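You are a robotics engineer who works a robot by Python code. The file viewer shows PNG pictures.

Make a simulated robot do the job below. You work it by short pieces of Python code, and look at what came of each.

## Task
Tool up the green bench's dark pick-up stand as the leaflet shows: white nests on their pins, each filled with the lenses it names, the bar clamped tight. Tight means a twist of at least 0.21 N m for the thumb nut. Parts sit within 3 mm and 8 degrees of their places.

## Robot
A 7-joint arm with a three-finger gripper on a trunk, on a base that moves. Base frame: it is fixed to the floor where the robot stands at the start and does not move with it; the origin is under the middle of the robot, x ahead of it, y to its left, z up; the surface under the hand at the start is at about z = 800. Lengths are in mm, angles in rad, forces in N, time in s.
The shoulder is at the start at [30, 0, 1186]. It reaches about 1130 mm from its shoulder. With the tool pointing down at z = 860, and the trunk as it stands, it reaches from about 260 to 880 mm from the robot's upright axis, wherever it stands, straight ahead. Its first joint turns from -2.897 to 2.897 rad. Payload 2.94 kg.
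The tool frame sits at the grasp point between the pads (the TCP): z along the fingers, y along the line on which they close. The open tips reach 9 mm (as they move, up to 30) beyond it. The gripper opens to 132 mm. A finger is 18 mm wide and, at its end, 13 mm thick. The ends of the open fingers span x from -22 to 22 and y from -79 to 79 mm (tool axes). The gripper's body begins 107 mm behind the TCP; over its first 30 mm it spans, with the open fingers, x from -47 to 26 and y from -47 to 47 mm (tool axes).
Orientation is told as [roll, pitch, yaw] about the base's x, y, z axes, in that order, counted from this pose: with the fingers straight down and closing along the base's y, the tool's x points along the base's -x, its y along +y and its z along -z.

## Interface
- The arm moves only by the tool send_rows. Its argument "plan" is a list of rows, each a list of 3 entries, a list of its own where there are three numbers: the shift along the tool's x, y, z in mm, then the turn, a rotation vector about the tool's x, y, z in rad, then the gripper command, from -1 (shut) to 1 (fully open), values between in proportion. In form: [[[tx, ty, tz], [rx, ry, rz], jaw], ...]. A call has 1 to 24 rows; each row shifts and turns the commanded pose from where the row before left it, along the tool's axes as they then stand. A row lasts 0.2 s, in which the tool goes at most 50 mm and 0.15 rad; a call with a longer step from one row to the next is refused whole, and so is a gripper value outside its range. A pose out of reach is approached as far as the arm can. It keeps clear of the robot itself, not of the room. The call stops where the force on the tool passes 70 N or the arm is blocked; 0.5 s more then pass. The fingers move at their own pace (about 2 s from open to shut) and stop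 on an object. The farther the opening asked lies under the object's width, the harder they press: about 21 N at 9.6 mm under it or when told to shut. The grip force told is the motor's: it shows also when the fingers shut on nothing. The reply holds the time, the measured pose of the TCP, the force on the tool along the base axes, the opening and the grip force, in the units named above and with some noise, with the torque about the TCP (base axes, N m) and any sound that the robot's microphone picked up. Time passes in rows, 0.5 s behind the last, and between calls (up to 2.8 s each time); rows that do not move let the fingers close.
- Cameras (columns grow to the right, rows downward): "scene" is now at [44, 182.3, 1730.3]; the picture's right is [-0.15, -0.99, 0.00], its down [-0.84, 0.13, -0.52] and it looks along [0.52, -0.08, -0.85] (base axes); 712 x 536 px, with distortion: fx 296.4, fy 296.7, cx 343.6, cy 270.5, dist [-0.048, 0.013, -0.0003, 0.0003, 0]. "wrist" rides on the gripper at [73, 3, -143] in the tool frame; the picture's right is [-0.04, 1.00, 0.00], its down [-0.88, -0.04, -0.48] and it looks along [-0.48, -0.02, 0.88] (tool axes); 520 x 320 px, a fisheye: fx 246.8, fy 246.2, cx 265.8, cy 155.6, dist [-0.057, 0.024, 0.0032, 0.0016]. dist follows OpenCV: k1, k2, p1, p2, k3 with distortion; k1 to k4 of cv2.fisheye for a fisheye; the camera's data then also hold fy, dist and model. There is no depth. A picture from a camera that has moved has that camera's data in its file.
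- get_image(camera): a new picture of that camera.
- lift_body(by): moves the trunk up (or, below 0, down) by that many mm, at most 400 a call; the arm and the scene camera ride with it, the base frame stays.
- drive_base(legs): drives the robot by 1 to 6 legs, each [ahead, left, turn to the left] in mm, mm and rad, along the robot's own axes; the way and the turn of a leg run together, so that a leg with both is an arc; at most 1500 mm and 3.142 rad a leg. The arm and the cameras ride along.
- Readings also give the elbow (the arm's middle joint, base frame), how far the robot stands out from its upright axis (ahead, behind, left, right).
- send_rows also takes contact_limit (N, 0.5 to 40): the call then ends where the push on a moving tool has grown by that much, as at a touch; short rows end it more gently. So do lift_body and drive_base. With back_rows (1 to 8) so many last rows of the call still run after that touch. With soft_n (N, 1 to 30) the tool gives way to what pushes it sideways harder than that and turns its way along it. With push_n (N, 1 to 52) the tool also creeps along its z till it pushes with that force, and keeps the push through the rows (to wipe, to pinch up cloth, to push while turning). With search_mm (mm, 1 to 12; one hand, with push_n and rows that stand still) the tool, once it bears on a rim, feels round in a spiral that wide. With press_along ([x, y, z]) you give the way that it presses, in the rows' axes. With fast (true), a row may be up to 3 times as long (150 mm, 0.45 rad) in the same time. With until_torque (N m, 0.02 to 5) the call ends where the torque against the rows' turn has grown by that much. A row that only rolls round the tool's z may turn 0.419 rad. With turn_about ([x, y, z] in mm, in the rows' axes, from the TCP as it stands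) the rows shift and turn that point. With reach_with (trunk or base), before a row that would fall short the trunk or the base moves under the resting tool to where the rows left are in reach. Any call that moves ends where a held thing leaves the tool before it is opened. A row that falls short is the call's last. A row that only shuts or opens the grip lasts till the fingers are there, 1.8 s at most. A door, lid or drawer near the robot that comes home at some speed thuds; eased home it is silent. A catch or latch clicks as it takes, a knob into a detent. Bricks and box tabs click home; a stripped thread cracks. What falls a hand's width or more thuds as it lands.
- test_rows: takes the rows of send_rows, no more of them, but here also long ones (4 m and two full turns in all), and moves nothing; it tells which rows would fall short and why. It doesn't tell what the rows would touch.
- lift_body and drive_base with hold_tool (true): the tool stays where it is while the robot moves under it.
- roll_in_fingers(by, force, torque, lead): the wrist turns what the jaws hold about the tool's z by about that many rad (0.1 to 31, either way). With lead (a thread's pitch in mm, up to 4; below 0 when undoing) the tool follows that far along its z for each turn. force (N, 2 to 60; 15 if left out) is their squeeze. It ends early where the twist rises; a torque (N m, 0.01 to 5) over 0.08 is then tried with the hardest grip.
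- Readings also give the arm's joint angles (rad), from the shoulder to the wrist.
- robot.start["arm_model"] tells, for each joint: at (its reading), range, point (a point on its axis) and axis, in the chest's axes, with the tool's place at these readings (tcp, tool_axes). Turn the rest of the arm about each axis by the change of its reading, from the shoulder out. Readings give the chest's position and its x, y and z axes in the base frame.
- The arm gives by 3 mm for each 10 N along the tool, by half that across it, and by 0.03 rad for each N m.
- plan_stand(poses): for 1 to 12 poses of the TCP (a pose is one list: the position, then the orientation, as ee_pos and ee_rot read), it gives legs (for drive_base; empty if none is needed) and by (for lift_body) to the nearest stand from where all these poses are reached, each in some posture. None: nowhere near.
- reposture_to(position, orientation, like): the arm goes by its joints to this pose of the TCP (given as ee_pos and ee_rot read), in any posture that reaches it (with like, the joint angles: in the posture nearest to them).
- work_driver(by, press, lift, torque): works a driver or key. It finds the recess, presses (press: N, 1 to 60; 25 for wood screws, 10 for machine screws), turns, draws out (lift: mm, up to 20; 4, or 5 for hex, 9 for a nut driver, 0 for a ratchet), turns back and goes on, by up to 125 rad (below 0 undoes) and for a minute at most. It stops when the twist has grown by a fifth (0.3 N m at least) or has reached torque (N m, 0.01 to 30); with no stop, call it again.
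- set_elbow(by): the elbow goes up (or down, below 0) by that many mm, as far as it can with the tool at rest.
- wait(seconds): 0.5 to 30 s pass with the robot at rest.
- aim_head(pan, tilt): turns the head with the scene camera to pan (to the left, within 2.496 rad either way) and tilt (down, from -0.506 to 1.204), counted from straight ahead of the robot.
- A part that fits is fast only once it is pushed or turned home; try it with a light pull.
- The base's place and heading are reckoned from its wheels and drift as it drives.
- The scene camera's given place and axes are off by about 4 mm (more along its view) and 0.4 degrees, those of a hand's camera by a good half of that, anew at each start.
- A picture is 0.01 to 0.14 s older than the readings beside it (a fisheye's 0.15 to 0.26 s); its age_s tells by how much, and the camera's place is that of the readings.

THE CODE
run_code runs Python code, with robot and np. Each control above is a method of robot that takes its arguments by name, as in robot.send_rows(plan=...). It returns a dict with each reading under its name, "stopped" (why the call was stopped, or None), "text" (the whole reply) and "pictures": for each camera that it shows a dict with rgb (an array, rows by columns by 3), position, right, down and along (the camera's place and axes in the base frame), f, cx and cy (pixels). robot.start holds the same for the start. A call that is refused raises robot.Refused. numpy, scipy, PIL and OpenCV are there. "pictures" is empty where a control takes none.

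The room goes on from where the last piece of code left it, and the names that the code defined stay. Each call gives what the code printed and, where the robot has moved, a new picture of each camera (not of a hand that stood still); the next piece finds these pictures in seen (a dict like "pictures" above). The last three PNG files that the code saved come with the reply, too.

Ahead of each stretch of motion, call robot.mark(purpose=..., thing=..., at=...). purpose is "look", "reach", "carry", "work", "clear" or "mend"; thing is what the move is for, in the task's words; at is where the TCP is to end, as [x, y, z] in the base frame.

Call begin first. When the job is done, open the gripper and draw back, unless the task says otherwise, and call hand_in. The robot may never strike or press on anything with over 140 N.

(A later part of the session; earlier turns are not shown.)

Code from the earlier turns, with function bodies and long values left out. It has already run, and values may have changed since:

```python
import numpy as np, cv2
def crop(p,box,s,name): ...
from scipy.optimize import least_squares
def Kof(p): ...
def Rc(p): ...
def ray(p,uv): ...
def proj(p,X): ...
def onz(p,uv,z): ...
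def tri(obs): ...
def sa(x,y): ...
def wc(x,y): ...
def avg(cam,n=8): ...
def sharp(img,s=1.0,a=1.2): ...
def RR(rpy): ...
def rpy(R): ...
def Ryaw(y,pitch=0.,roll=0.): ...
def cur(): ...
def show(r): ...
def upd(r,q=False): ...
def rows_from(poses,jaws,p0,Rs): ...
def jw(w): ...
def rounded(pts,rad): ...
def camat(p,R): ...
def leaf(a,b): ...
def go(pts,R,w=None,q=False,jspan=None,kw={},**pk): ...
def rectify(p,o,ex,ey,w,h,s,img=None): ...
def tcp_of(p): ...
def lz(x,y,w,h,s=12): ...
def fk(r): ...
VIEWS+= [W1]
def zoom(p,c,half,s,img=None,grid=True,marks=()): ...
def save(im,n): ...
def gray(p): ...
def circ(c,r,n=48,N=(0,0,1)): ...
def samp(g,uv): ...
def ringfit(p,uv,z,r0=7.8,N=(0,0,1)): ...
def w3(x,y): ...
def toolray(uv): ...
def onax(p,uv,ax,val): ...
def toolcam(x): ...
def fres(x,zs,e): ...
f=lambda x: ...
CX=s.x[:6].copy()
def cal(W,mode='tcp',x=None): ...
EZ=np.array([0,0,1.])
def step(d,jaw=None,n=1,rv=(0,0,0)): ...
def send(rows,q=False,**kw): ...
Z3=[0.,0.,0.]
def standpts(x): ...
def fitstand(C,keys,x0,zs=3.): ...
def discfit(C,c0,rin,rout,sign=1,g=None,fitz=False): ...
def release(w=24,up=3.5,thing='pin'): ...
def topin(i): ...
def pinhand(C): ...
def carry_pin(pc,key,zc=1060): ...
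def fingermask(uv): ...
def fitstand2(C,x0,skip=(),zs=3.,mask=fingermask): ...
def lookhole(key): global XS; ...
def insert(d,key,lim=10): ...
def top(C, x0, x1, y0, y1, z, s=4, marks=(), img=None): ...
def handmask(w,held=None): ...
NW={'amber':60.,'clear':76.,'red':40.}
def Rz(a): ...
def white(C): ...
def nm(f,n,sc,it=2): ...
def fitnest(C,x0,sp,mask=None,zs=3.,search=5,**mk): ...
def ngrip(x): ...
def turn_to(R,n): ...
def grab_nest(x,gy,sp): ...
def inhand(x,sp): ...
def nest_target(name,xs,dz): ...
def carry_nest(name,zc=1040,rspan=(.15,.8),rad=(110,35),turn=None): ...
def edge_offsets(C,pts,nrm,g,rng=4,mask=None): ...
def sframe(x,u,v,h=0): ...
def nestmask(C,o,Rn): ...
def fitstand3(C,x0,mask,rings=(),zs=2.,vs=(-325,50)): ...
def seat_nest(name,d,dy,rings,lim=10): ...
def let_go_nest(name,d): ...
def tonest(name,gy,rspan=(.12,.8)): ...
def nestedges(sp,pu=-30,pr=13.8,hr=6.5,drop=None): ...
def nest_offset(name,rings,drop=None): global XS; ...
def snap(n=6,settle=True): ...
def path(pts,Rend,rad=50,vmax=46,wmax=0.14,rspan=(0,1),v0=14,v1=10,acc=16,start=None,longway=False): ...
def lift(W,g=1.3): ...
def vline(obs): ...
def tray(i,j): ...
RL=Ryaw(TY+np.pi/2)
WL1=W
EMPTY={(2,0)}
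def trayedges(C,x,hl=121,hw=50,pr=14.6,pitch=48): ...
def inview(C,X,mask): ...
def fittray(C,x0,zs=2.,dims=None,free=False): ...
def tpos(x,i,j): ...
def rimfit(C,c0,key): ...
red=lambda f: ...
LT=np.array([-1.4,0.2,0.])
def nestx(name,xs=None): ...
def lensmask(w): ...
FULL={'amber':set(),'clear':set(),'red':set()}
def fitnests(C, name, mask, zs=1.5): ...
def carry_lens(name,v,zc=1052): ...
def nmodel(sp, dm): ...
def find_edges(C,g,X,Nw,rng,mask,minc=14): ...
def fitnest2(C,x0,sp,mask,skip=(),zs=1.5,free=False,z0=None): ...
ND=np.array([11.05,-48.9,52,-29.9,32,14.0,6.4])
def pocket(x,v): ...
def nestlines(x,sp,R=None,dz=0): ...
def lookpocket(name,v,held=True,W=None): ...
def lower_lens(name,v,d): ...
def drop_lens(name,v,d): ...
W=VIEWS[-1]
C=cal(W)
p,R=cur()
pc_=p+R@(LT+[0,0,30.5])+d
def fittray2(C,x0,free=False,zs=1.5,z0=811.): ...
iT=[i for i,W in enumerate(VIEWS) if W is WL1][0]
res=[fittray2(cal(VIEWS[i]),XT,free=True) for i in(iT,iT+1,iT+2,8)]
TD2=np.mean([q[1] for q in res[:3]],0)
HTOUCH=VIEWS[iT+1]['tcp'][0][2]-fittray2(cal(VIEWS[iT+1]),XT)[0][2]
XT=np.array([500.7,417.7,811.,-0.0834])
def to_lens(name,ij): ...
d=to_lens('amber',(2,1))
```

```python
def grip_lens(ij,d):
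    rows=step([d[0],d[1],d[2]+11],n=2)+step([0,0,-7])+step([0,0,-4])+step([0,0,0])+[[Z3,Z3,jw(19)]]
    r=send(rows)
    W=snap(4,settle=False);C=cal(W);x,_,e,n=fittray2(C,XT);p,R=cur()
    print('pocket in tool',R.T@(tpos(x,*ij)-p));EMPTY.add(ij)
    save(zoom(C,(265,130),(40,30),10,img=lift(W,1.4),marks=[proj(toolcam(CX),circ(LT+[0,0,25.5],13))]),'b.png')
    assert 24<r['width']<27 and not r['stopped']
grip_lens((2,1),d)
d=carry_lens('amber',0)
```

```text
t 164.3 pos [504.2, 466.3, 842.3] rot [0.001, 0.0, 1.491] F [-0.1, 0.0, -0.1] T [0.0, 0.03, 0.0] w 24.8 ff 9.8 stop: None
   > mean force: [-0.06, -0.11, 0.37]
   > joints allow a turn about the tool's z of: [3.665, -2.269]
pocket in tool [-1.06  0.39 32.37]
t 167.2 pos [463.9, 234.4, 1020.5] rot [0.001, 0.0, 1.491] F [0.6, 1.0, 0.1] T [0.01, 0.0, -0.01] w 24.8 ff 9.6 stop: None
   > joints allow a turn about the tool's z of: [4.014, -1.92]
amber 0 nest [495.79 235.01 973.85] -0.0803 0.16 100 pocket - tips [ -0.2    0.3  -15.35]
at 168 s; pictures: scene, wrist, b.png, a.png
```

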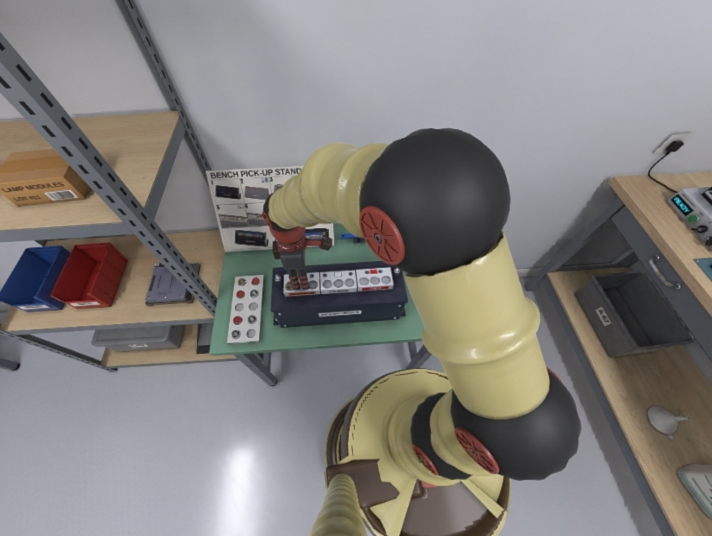

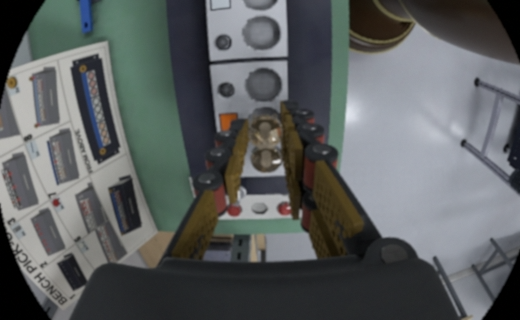

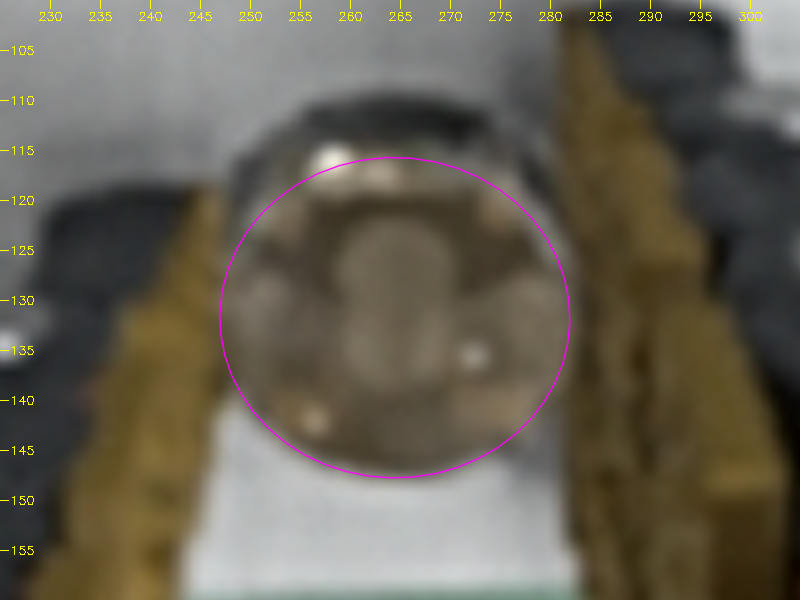

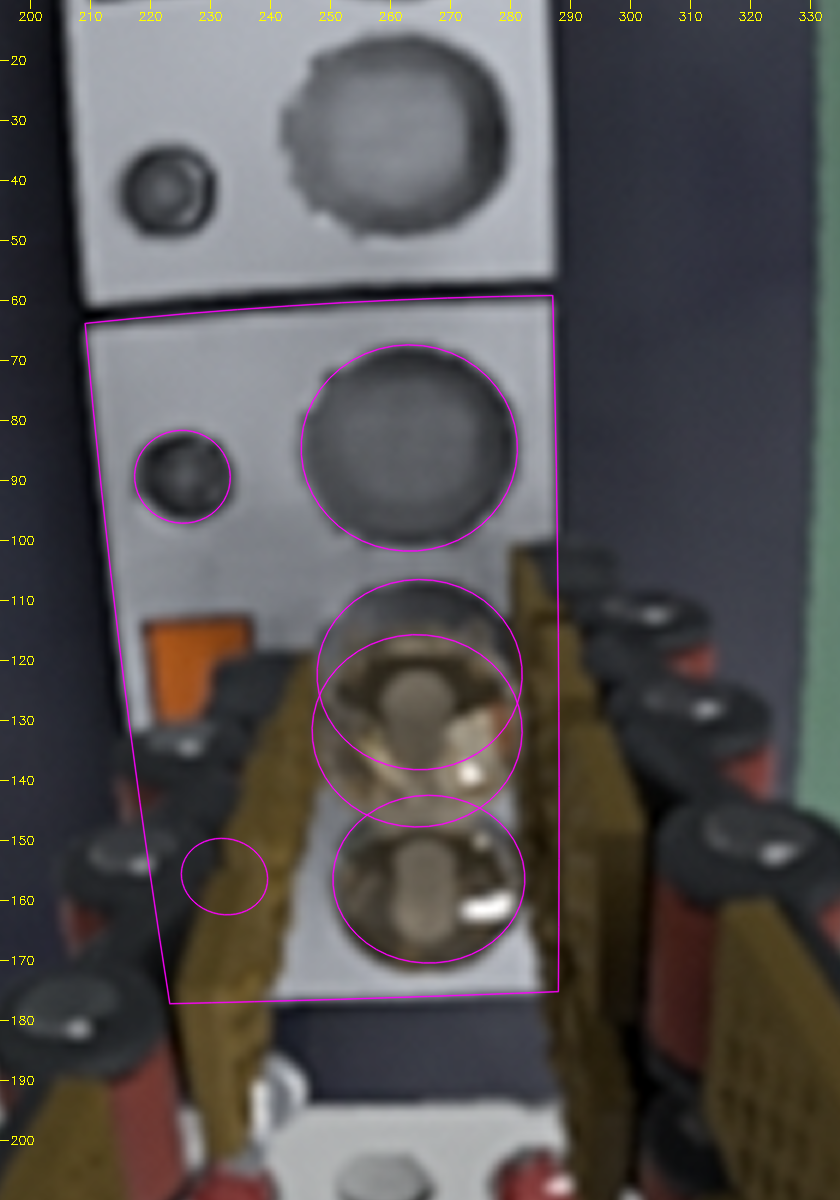

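```python
def drop_lens(name,v,d):
    assert abs(d[2])<2.0 and np.hypot(d[0],d[1])<2.2,d
    robot.mark(purpose='clear',thing=name+' lens',at=(cur()[0]+EZ*40).tolist())
    rows=(step([d[0]*.55,d[1]*.55,0.1]) if np.hypot(d[0],d[1])>1.0 else [])+[[Z3,Z3,jw(35)]]
    r=send(rows,q=True);FULL[name].add(v)
    W=snap(4,settle=False);C=cal(W);PLACED.append(zoom(C,(265,130),26,8,img=lift(W,1.4)));return r
PLACED=[]
def to_lens(name,ij):
    p=cur()[0];t=tpos(XT,*ij)-RL@LT+EZ*(HTOUCH+21)
    robot.mark(purpose='reach',thing=name+' lens',at=(t-EZ*21).tolist())
    zc=1043
    r=go([[p[0],p[1],zc],[t[0],t[1],zc],t],RL,rad=[25,60],v0=9,v1=6,acc=14,q=True)
    assert not r['stopped'],r['stopped']
    W=snap();C=cal(W);x,_,e,n=fittray2(C,XT);p,R=cur()
    d=tpos(x,*ij)+EZ*(HTOUCH+.1)-(p+R@LT);print('tray',x,round(e,2),n,'to go',d)
    assert e<.3 and n>100 and np.hypot(d[0],d[1])<8 and -30<d[2]<-14
    return d
def cycle(name,v,d,nxt):
    d=lower_lens(name,v,d);drop_lens(name,v,d);save(np.hstack(PLACED[-3:]),'c.png')
    if nxt:
        n2,ij,v2=nxt;d=to_lens(n2,ij);grip_lens(ij,d);return carry_lens(n2,v2)
d=cycle('amber',0,d,('amber',(4,1),-32))
```

```text
t 169.3 pos [467.2, 235.2, 1012.7] rot [0.001, 0.0, 1.491] F [0.1, 0.4, -0.5] T [0.02, -0.03, 0.0] w 24.8 ff 10.4 stop: stopped in row 6: the force on the tool changed by as much as was asked; the commanded pose now lies on the row's line, as far along as the tool got
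   > joints allow a turn about the tool's z of: [4.014, -1.92]
   > stopped in row 6: the force on the tool changed by as much as was asked; the commanded pose now lies on the row's line, as far along as the tool got
amber 0 nest [495.38 234.68 975.69] -0.0729 0.13 97 pocket - tips [-1.42  0.15 -6.61]
Traceback (most recent call last):
  File "code68", line 23, in <module>
    d=cycle('amber',0,d,('amber',(4,1),-32))
  File "code68", line 20, in cycle
    d=lower_lens(name,v,d);drop_lens(name,v,d);save(np.hstack(PLACED[-3:]),'c.png')
                           ~~~~~~~~~^^^^^^^^^^
  File "code68", line 3, in drop_lens
    assert abs(d[2])<2.0 and np.hypot(d[0],d[1])<2.2,d
           ^^^^^^^^^^^^^^^^^^^^^^^^^^^^^^^^^^^^^^^^^
AssertionError: [-1.42  0.15 -6.61]
at 170 s; pictures: scene, wrist, a.png
```

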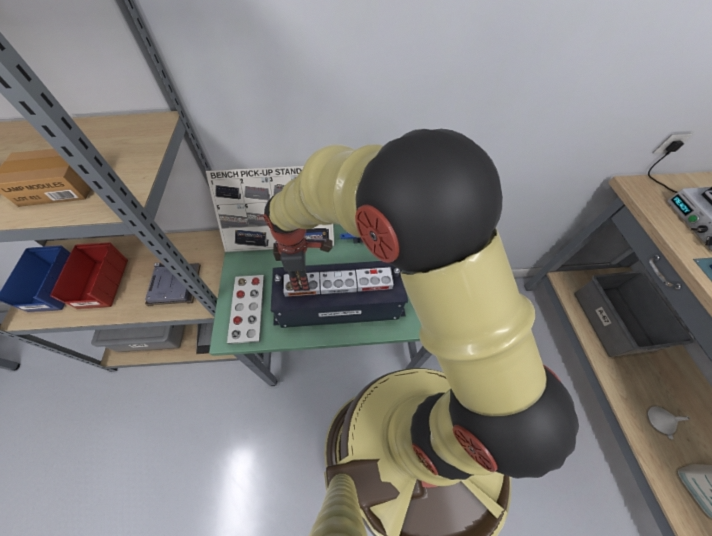

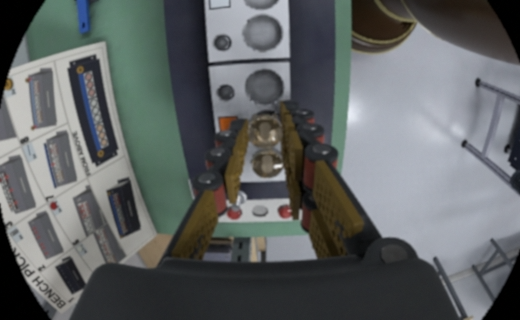

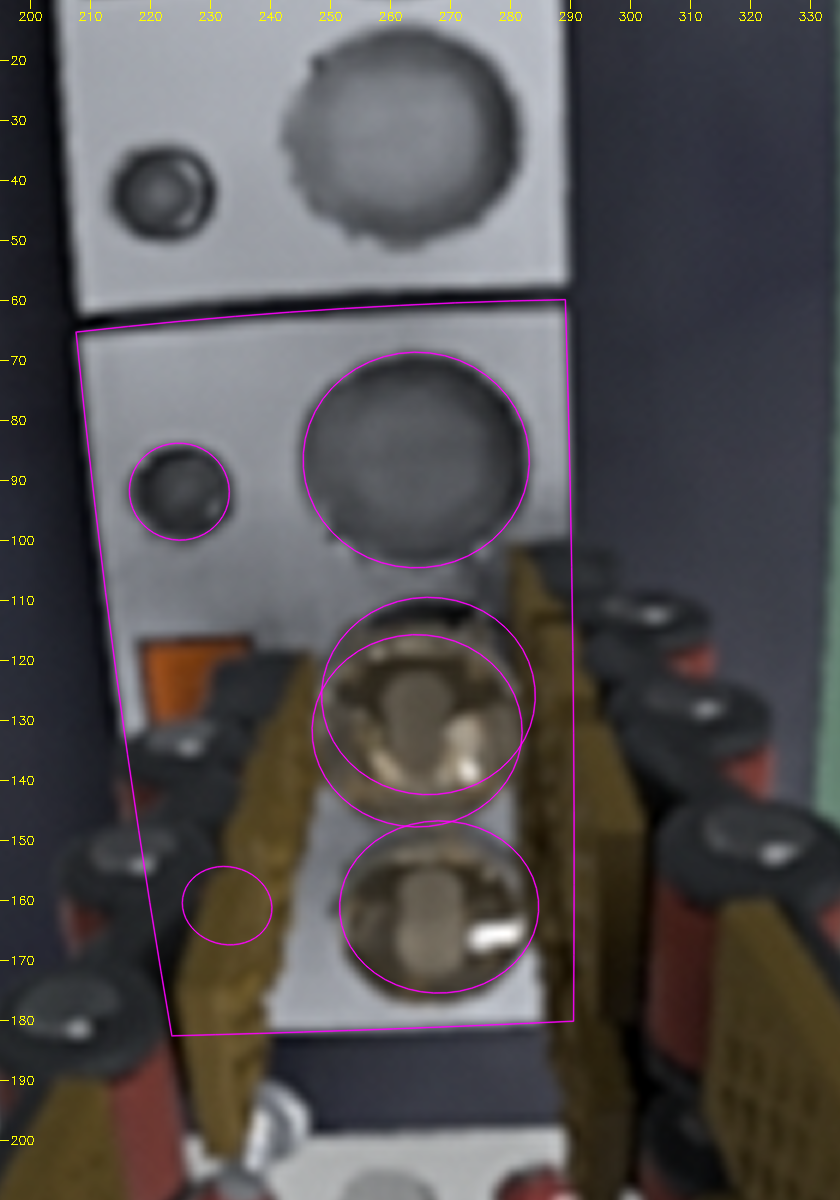

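```python
robot.mark(purpose='mend',thing='amber lens',at=(cur()[0]+[-1.3,0,-7]).tolist())
r=send(step([-1.3,0,0.3])+step([0,0,0])+step([0,0,-9],n=5),contact_limit=2.5)
d=lookpocket('amber',0)
```

```text
t 171.5 pos [465.8, 235.5, 1004.4] rot [0.001, 0.0, 1.491] F [0.3, 0.7, 0.7] T [-0.01, -0.03, 0.01] w 24.8 ff 10.1 stop: None
   > joints allow a turn about the tool's z of: [4.014, -1.92]
amber 0 nest [495.45 234.27 974.74] -0.0771 0.14 92 pocket - tips [ 0.06 -0.14  0.74]
at 172 s; pictures: scene, wrist, a.png
```

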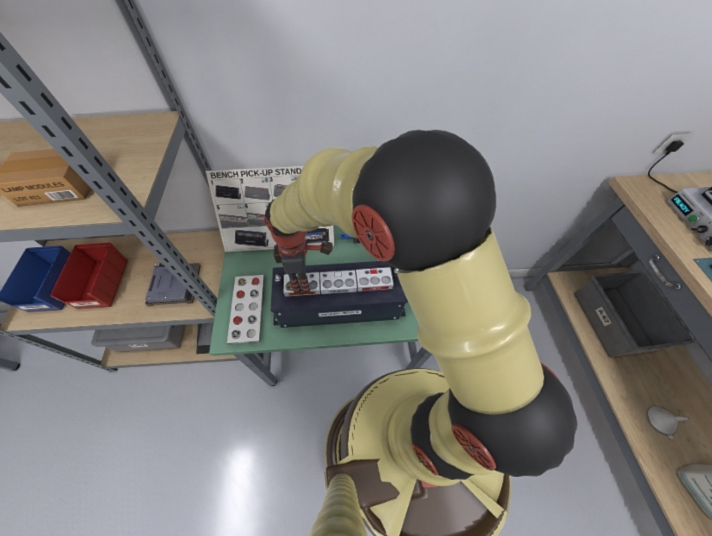

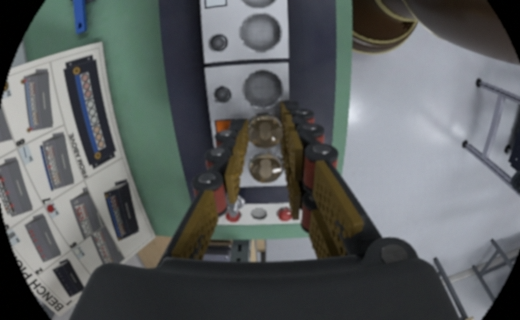

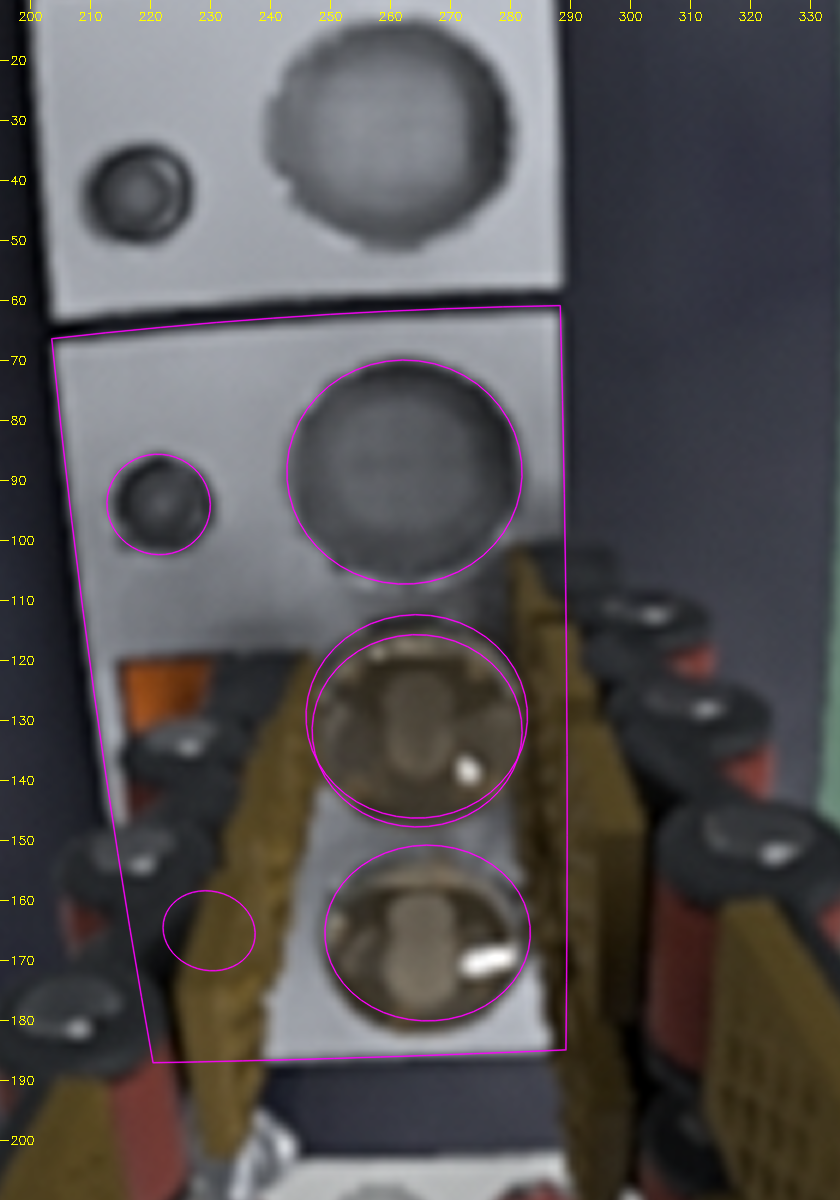

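```python
ORDER=['amber','clear','red']
def fitrow(C,name,mask):
    # joint fit: all nests share z and a tilt-free plane; each has its own x, y, yaw, tied loosely to the others
    g=white(C);X={k:nestx(k) for k in ORDER}
    E={}
    for k in ORDER:
        P,N,K=nmodel(NW[k],ND);keep=~np.isin(K,['p%d'%v for v in FULL[k]]);E[k]=(P[keep],N[keep])
    Pw=np.vstack([E[k][0]@Rz(X[k][3]).T+X[k][:3] for k in ORDER]);Nw=np.vstack([E[k][1]@Rz(X[k][3]).T for k in ORDER]);ok=inview(C,Pw,mask)&(np.linalg.norm(Pw-C['position'],axis=1)<260)
    def cost(y): return -np.mean(np.tanh((samp(g,proj(C,Pw[ok]+1.5*Nw[ok]+y))-samp(g,proj(C,Pw[ok]-1.5*Nw[ok]+y)))/60))
    b=min((cost(np.array([a,b_,1.])),a,b_) for a in np.arange(-6,6.1,1) for b_ in np.arange(-6,6.1,1))
    y=np.r_[1.,np.tile([b[1],b[2],0],3)]
    pose=lambda y,i:X[ORDER[i]]+[y[1+3*i],y[2+3*i],y[0],y[3+3*i]]
    for rng in(2.5,1.8,1.5):
        O=[]
        for i,k in enumerate(ORDER):
            x=pose(y,i);R=Rz(x[3]);P,N=E[k];Pq=P@R.T+x[:3];uv,ok=find_edges(C,g,Pq,N@R.T,rng,mask);ok&=np.linalg.norm(Pq-C['position'],axis=1)<260;O.append((uv[ok],P[ok],N[ok]))
        def f(y):
            out=[]
            for i,(uv,P,N) in enumerate(O):
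                if len(uv)>1: x=pose(y,i);out.append((((onz(C,uv,x[2])-x[:3])@Rz(x[3])-P)*N).sum(1)/.3)
            q=y[1:].reshape(3,3);return np.r_[np.concatenate(out),(y[0]-1)/2,((q[1:]-q[:-1])/[.7,.7,.007]).ravel(),q[:,2]/.01]
        s=least_squares(f,y,loss='soft_l1');y=s.x
    n=[len(o[0]) for o in O];return {k:pose(y,i) for i,k in enumerate(ORDER)},np.median(np.abs(s.fun[:sum(n)]))*.3,n
def lookpocket(name,v,held=True,W=None):
    W=snap() if W is None else W;C=cal(W);mask=lensmask(W['width']) if held else handmask(W['width'])
    XX,e,n=fitrow(C,name,mask);x=XX[name];p,R=W['tcp']
    d=pocket(x,v)-(p+R@(LT+[0,0,30.5]));print(name,v,'nest',x[:3],round(x[3],4),round(e,2),n,'pocket - tips',d)
    save(zoom(C,(265,110),(70,100),5,marks=[proj(C,l) for k in ORDER for l in nestlines(XX[k],NW[k])]+[proj(toolcam(CX),circ(LT+[0,0,25.5],13))]),'a.png')
    return d
for W in VIEWS[-3:]: lookpocket('amber',0,W=W)
def lower_lens(name,v,d):
    robot.mark(purpose='carry',thing=name+' lens',at=(cur()[0]+d).tolist())
    r=send(step([d[0]-.6,d[1],d[2]+10],n=2),q=True);d=lookpocket(name,v)
    k=.75 if np.hypot(d[0],d[1])>.45 else 0
    r=send(step([d[0]*k,d[1]*k,-1])+step([0,0,d[2]+4],n=2)+step([0,0,-5],n=3),contact_limit=2.5)
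    return lookpocket(name,v)
drop_lens('amber',0,d);save(np.hstack(PLACED[-3:]),'c.png')
d=to_lens('amber',(4,1));grip_lens((4,1),d);d=carry_lens('amber',-32)
```

```text
amber 0 nest [495.92 235.46 973.18] -0.0808 0.2 [125, 128, 0] pocket - tips [ -0.07   0.75 -16.02]
amber 0 nest [495.66 235.22 974.69] -0.0784 0.21 [120, 126, 0] pocket - tips [-1.13  0.85 -7.61]
amber 0 nest [495.69 234.82 973.87] -0.0807 0.18 [114, 123, 0] pocket - tips [ 0.31  0.52 -0.13]
tray [500.67 419.49 810.03  -0.08] 0.15 316 to go [  2.25   2.38 -23.85]
t 178.3 pos [600.9, 458.5, 839.9] rot [-0.001, 0.0, 1.49] F [-0.4, 0.5, 2.5] T [-0.01, 0.02, 0.01] w 24.6 ff 11.2 stop: None
   > mean force: [0.0, -0.05, 2.2]
   > joints allow a turn about the tool's z of: [3.665, -2.094]
pocket in tool [-0.03  1.08 31.97]
t 181.6 pos [464.1, 203.5, 1020.3] rot [-0.001, 0.0, 1.49] F [-1.1, -0.4, 0.1] T [-0.01, -0.02, 0.0] w 24.6 ff 11.3 stop: None
   > joints allow a turn about the tool's z of: [4.014, -1.92]
amber -32 nest [495.24 234.95 973.97] -0.0834 0.12 [45, 189, 0] pocket - tips [ -1.27   0.74 -15.93]
at 182 s; pictures: scene, wrist, c.png, b.png, a.png
```

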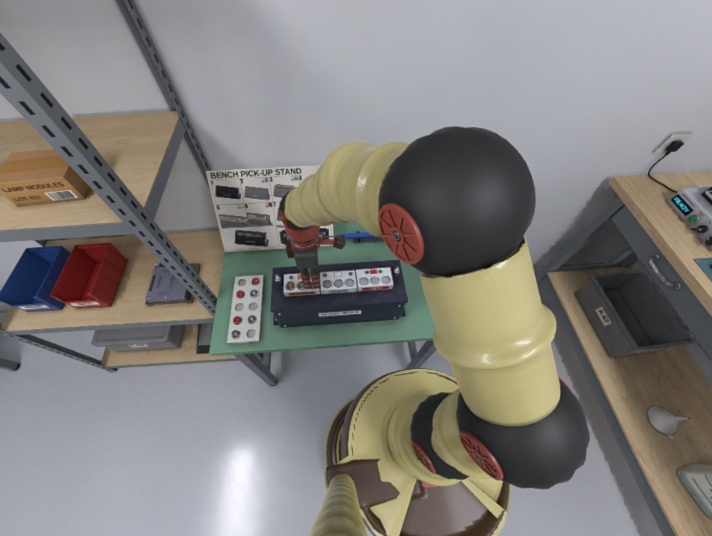

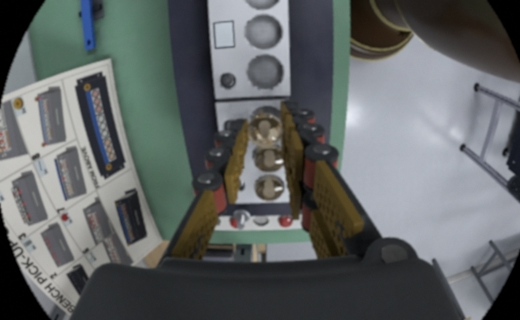

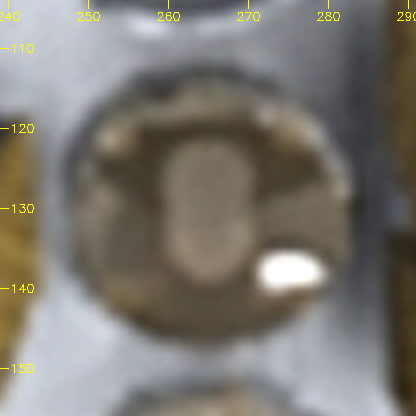

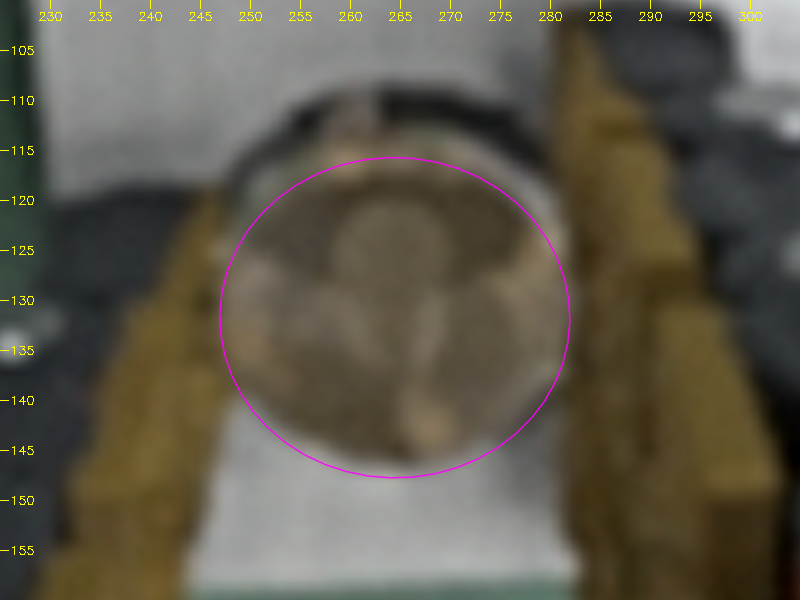

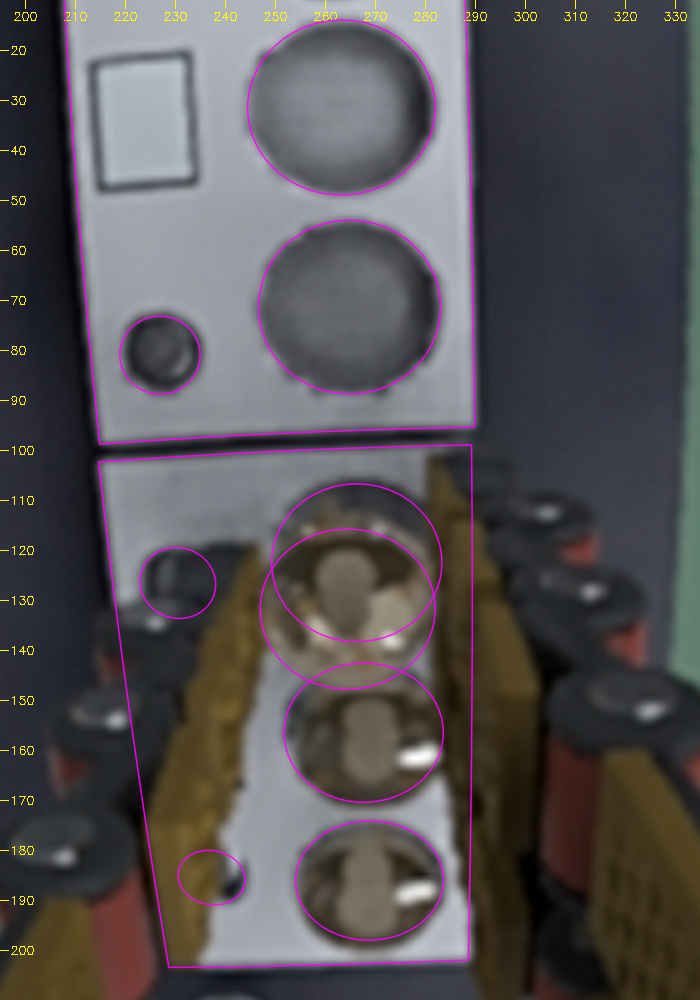

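```python
def lens_in_hand(W):
    T=dict(W);T.update({k:toolcam(CX)[k] for k in('position','right','down','along')});g=white(W)
    a=np.radians(np.linspace(180-50,180+50,31));dirs=np.c_[np.cos(a),np.sin(a),0*a];c0=np.array([-1.,0.2,25.5])
    for rng in(2.8,1.8):
        uv,ok=find_edges(T,g,c0+13*dirs,dirs,rng,np.zeros((320,520),np.uint8));X=onz(T,uv[ok],25.5)
        s=least_squares(lambda y:np.r_[(np.hypot(X[:,0]-y[0],X[:,1]-y[1])-13)/.2,(y[1]-.2)/.1],c0[:2],loss='soft_l1');c0[:2]=s.x
    return np.array([c0[0],c0[1],0.]),ok.sum(),np.median(np.abs(s.fun))*.2
for i,W in enumerate(VIEWS):
    if i>=iT and 24<W['width']<26 and W['tcp'][0][2]<850: print(i,lens_in_hand(W));last=W
LT0=np.array([-1.2,0.2,0.]);LT=lens_in_hand(last)[0]+[.3,0,0]
d=lookpocket('amber',-32,W=VIEWS[-1])
d=lower_lens('amber',-32,d)
```

```text
40 (array([-1.88,  0.38,  0.  ]), np.int64(30), np.float64(0.1617368975689768))
45 (array([-1.6 ,  0.32,  0.  ]), np.int64(28), np.float64(0.10099466773764654))
51 (array([-0.4 ,  0.25,  0.  ]), np.int64(26), np.float64(0.15895214922696255))
amber -32 nest [495.24 234.95 973.97] -0.0834 0.12 [45, 189, 0] pocket - tips [ -1.11   2.03 -15.93]
amber -32 nest [495.56 234.02 972.91] -0.081 0.14 [46, 181, 0] pocket - tips [ 0.52 -0.36 -9.89]
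t 185.3 pos [463.5, 204.9, 1002.8] rot [-0.003, 0.0, 1.49] F [-0.9, -0.3, 2.2] T [0.01, -0.01, 0.01] w 24.6 ff 11.1 stop: stopped in row 6: the force on the tool changed by as much as was asked; the commanded pose now lies on the row's line, as far along as the tool got
   > joints allow a turn about the tool's z of: [4.014, -1.92]
   > stopped in row 6: the force on the tool changed by as much as was asked; the commanded pose now lies on the row's line, as far along as the tool got
amber -32 nest [495.27 234.71 972.69] -0.0809 0.13 [47, 179, 0] pocket - tips [-0.47  0.23  0.39]
at 186 s; pictures: scene, wrist, a.png
```

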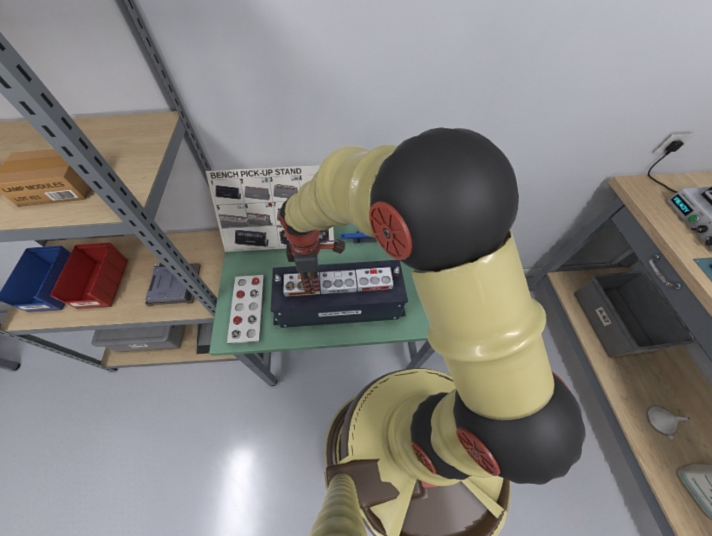

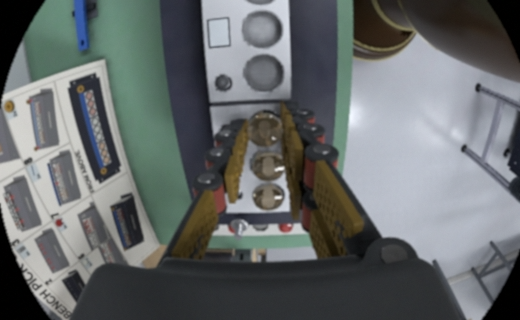

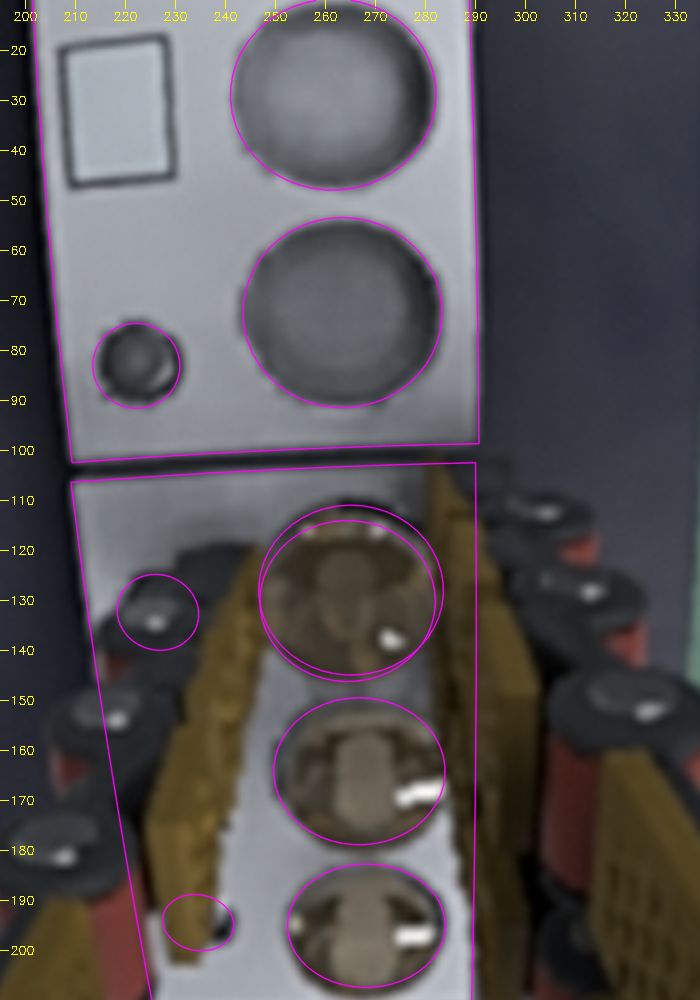

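```python
HTOUCH+=0.3
def grip_lens(ij,d):
    global LT
    rows=step([d[0],d[1],d[2]+11],n=2)+step([0,0,-7])+step([0,0,-4])+step([0,0,0])+[[Z3,Z3,jw(19)]]
    r=send(rows)
    W=snap(5,settle=False);C=cal(W);x,_,e,n=fittray2(C,XT);p,R=cur();EMPTY.add(ij)
    l,n,e=lens_in_hand(W);print('pocket in tool',R.T@(tpos(x,*ij)-p),'lens',l,n,round(e,2));LT=l+[.2,0,0]
    save(zoom(C,(265,130),(40,30),8,img=lift(W,1.4),marks=[proj(toolcam(CX),circ(l+[0,0,25.5],13))]),'b.png')
    assert 24<r['width']<27 and not r['stopped']
def fetch(name,ij,v):
    global LT
    LT=LT0.copy();d=to_lens(name,ij);grip_lens(ij,d);return carry_lens(name,v)
drop_lens('amber',-32,d);save(np.hstack(PLACED[-3:]),'c.png')
d=fetch('clear',(1,0),32)
```

```text
tray [501.18 417.91 810.01  -0.08] 0.14 244 to go [  1.14   0.79 -23.07]
t 192.1 pos [453.8, 421.6, 842.3] rot [-0.001, 0.0, 1.49] F [-0.5, -0.4, 0.1] T [-0.01, 0.0, 0.0] w 24.6 ff 10.4 stop: None
   > mean force: [0.08, 0.0, 0.16]
   > joints allow a turn about the tool's z of: [3.665, -2.269]
pocket in tool [-0.45  1.42 32.71] lens [-0.78  0.49  0.  ] 30 0.12
t 195.2 pos [461.2, 160.4, 1021.1] rot [0.001, -0.002, 1.489] F [-0.1, 0.1, 0.2] T [0.05, 0.01, 0.02] w 24.6 ff 9.8 stop: None
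   > joints allow a turn about the tool's z of: [4.014, -1.745]
clear 32 nest [485.77 127.24 974.93] -0.0831 0.16 [3, 175, 47] pocket - tips [ -1.7    1.94 -17.77]
at 196 s; pictures: scene, wrist, c.png, b.png, a.png
```

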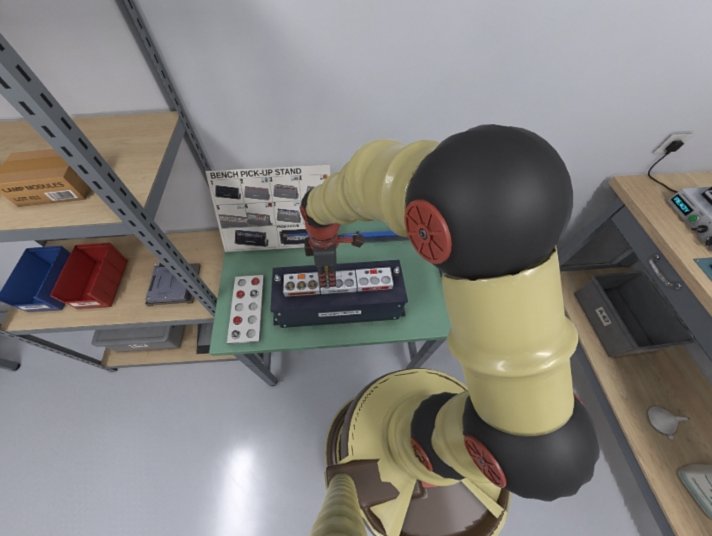

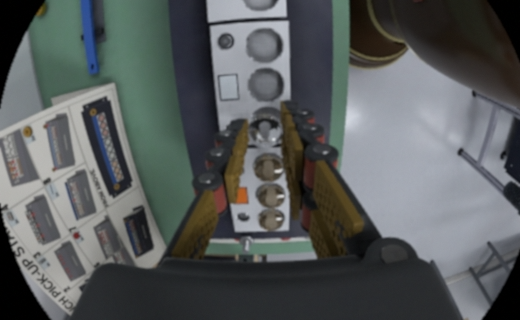

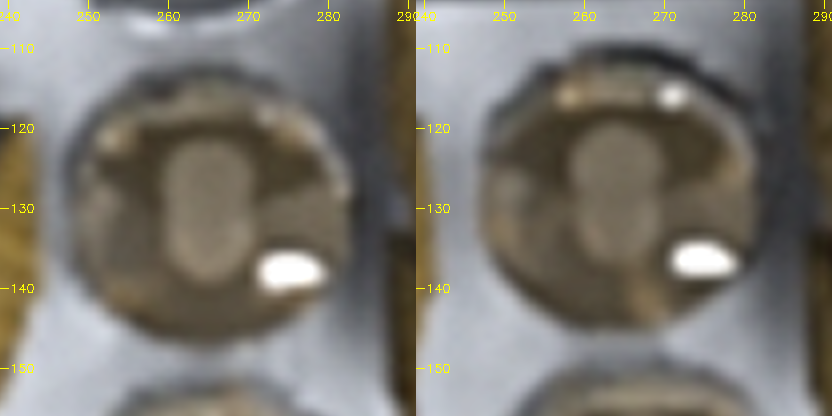

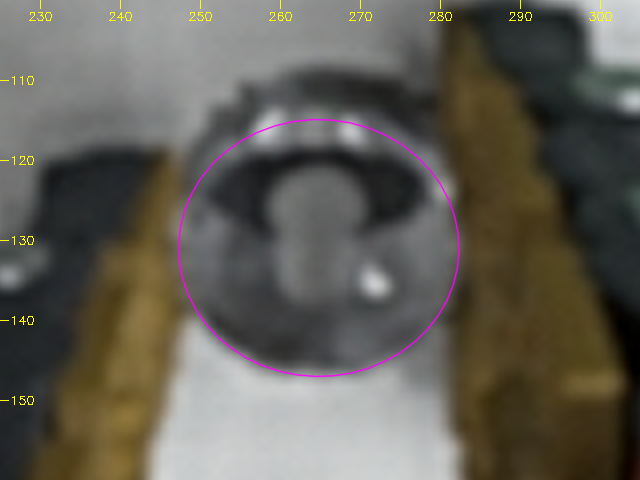

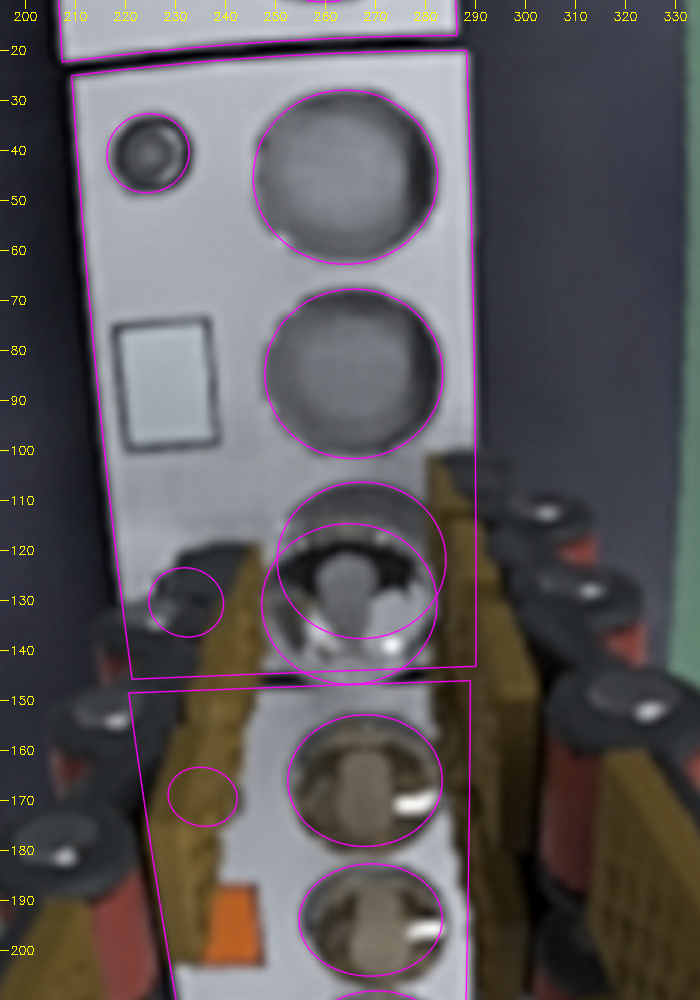

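```python
def place(name,v,d):
    d=lower_lens(name,v,d);drop_lens(name,v,d);save(np.hstack(PLACED[-3:]),'c.png')
place('clear',32,d)
d=fetch('clear',(3,0),0)
```

```text
clear 32 nest [485.61 127.97 973.26] -0.0851 0.19 [6, 180, 39] pocket - tips [ 1.41 -1.08 -9.94]
t 198.6 pos [458.8, 161.4, 1004.7] rot [0.001, -0.002, 1.489] F [0.0, -0.3, 0.3] T [-0.03, -0.01, -0.02] w 24.6 ff 10.0 stop: stopped in row 6: the force on the tool changed by as much as was asked; the commanded pose now lies on the row's line, as far along as the tool got
   > joints allow a turn about the tool's z of: [4.014, -1.745]
   > stopped in row 6: the force on the tool changed by as much as was asked; the commanded pose now lies on the row's line, as far along as the tool got
clear 32 nest [485.93 126.95 973.88] -0.0822 0.18 [20, 178, 36] pocket - tips [ 0.43 -0.68 -0.52]
tray [502.02 419.6  807.69  -0.08] 0.17 252 to go [  0.67  -0.08 -23.  ]
t 205.4 pos [550.6, 413.4, 841.7] rot [0.001, -0.001, 1.489] F [0.5, -0.8, 0.8] T [-0.01, -0.07, 0.01] w 25.1 ff 10.4 stop: None
   > mean force: [0.29, -0.29, 2.28]
   > joints allow a turn about the tool's z of: [3.84, -2.094]
pocket in tool [-1.49  2.47 31.68] lens [-1.79  0.43  0.  ] 29 0.11
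t 208.7 pos [456.8, 125.6, 1021.3] rot [0.004, 0.001, 1.491] F [0.1, 0.1, 0.1] T [-0.01, 0.01, -0.01] w 25.1 ff 10.3 stop: None
   > joints allow a turn about the tool's z of: [4.189, -1.745]
clear 0 nest [487.19 128.42 973.48] -0.0808 0.16 [16, 125, 130] pocket - tips [ -0.22   1.18 -17.62]
at 209 s; pictures: scene, wrist, c.png, b.png, a.png
```

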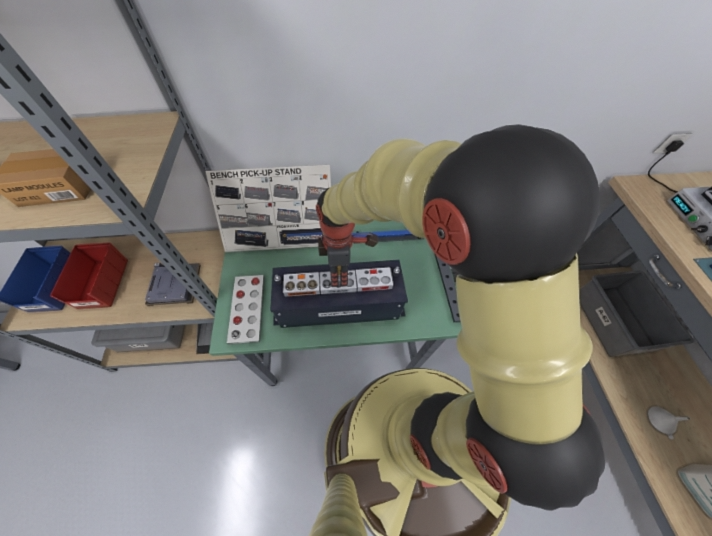

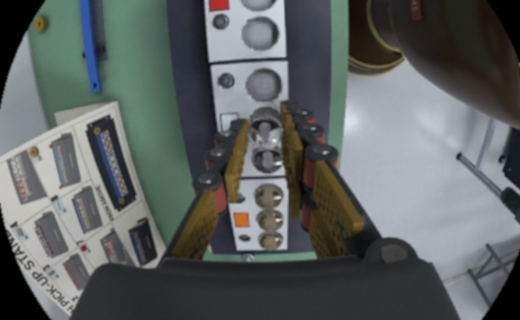

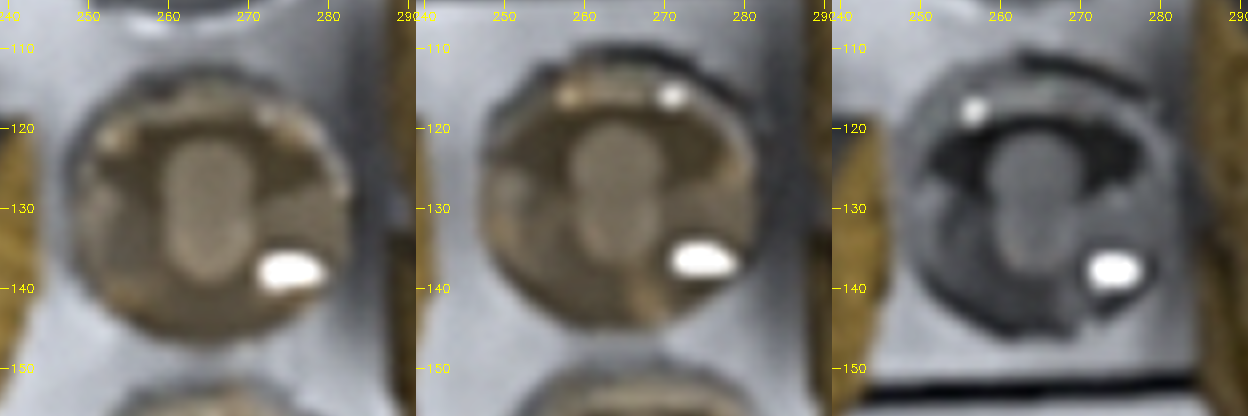

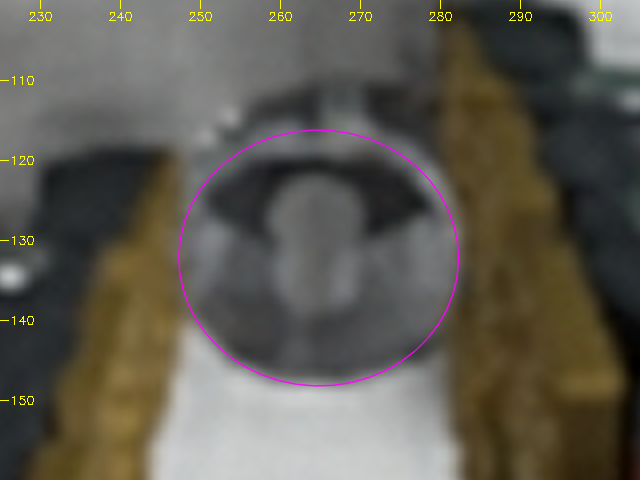

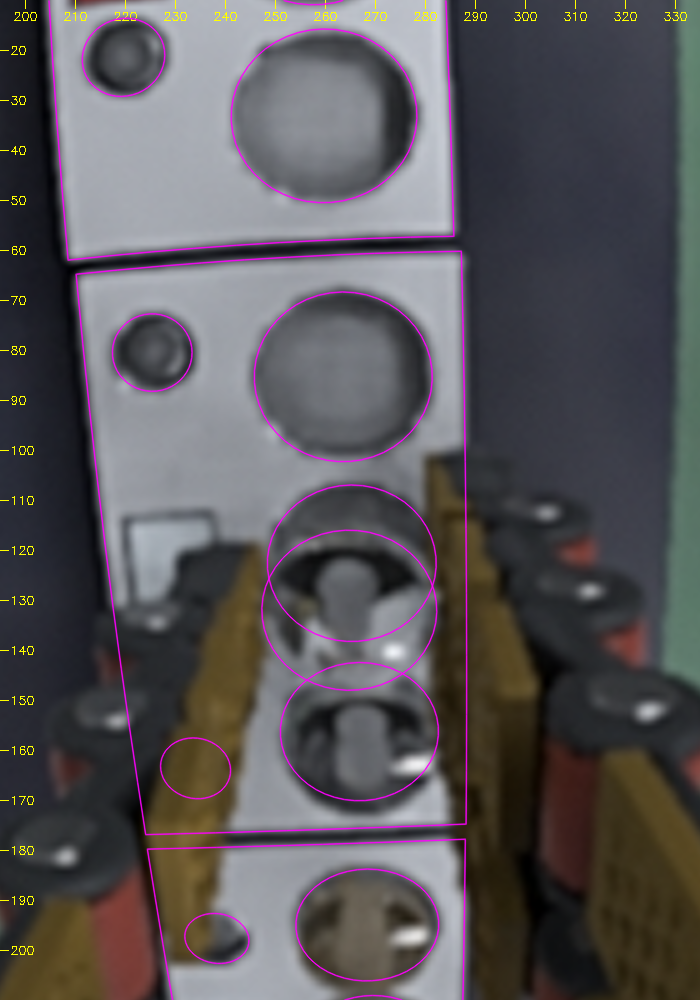

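```python
def trim(a,t=.55): return np.sign(a)*max(abs(a)-t,abs(a)*.5)
def lower_lens(name,v,d):
    robot.mark(purpose='carry',thing=name+' lens',at=(cur()[0]+d).tolist())
    r=send(step([trim(d[0]-.4),trim(d[1]),d[2]+10],n=2),q=True);d=lookpocket(name,v)
    k=.8 if np.hypot(d[0],d[1])>.45 else 0
    r=send(step([d[0]*k,d[1]*k,-1])+step([0,0,d[2]+4],n=2)+step([0,0,-5],n=3),contact_limit=2.5)
    return lookpocket(name,v)
place('clear',0,d)
d=fetch('clear',(0,1),-32)
```

```text
clear 0 nest [484.66 127.53 972.22] -0.0799 0.2 [14, 125, 124] pocket - tips [ -0.25  -0.44 -10.29]
t 212.0 pos [457.1, 127.5, 1003.3] rot [0.003, -0.001, 1.49] F [0.1, 0.4, -0.2] T [-0.02, 0.01, 0.04] w 25.1 ff 10.5 stop: stopped in row 6: the force on the tool changed by as much as was asked; the commanded pose now lies on the row's line, as far along as the tool got
   > joints allow a turn about the tool's z of: [4.189, -1.745]
   > stopped in row 6: the force on the tool changed by as much as was asked; the commanded pose now lies on the row's line, as far along as the tool got
clear 0 nest [486.67 126.38 972.66] -0.0825 0.18 [14, 116, 122] pocket - tips [ 0.27 -0.22 -0.24]
tray [501.38 418.19 808.51  -0.08] 0.19 371 to go [  0.24   1.02 -25.38]
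t 219.1 pos [408.3, 475.1, 841.0] rot [0.001, 0.0, 1.489] F [-0.2, 0.4, 1.1] T [0.0, 0.0, 0.01] w 24.7 ff 11.5 stop: None
   > mean force: [0.28, 0.05, 2.52]
   > joints allow a turn about the tool's z of: [3.491, -2.269]
pocket in tool [ 0.45 -0.63 32.16] lens [-0.14  0.18  0.  ] 27 0.16
t 222.8 pos [454.7, 96.0, 1020.4] rot [0.006, -0.001, 1.489] F [0.5, 0.1, 0.1] T [0.02, -0.01, -0.01] w 24.7 ff 11.5 stop: None
   > joints allow a turn about the tool's z of: [4.189, -1.745]
clear -32 nest [486.24 127.49 973.75] -0.0828 0.15 [19, 53, 205] pocket - tips [ -0.95   2.11 -16.16]
at 223 s; pictures: scene, wrist, c.png, b.png, a.png
```

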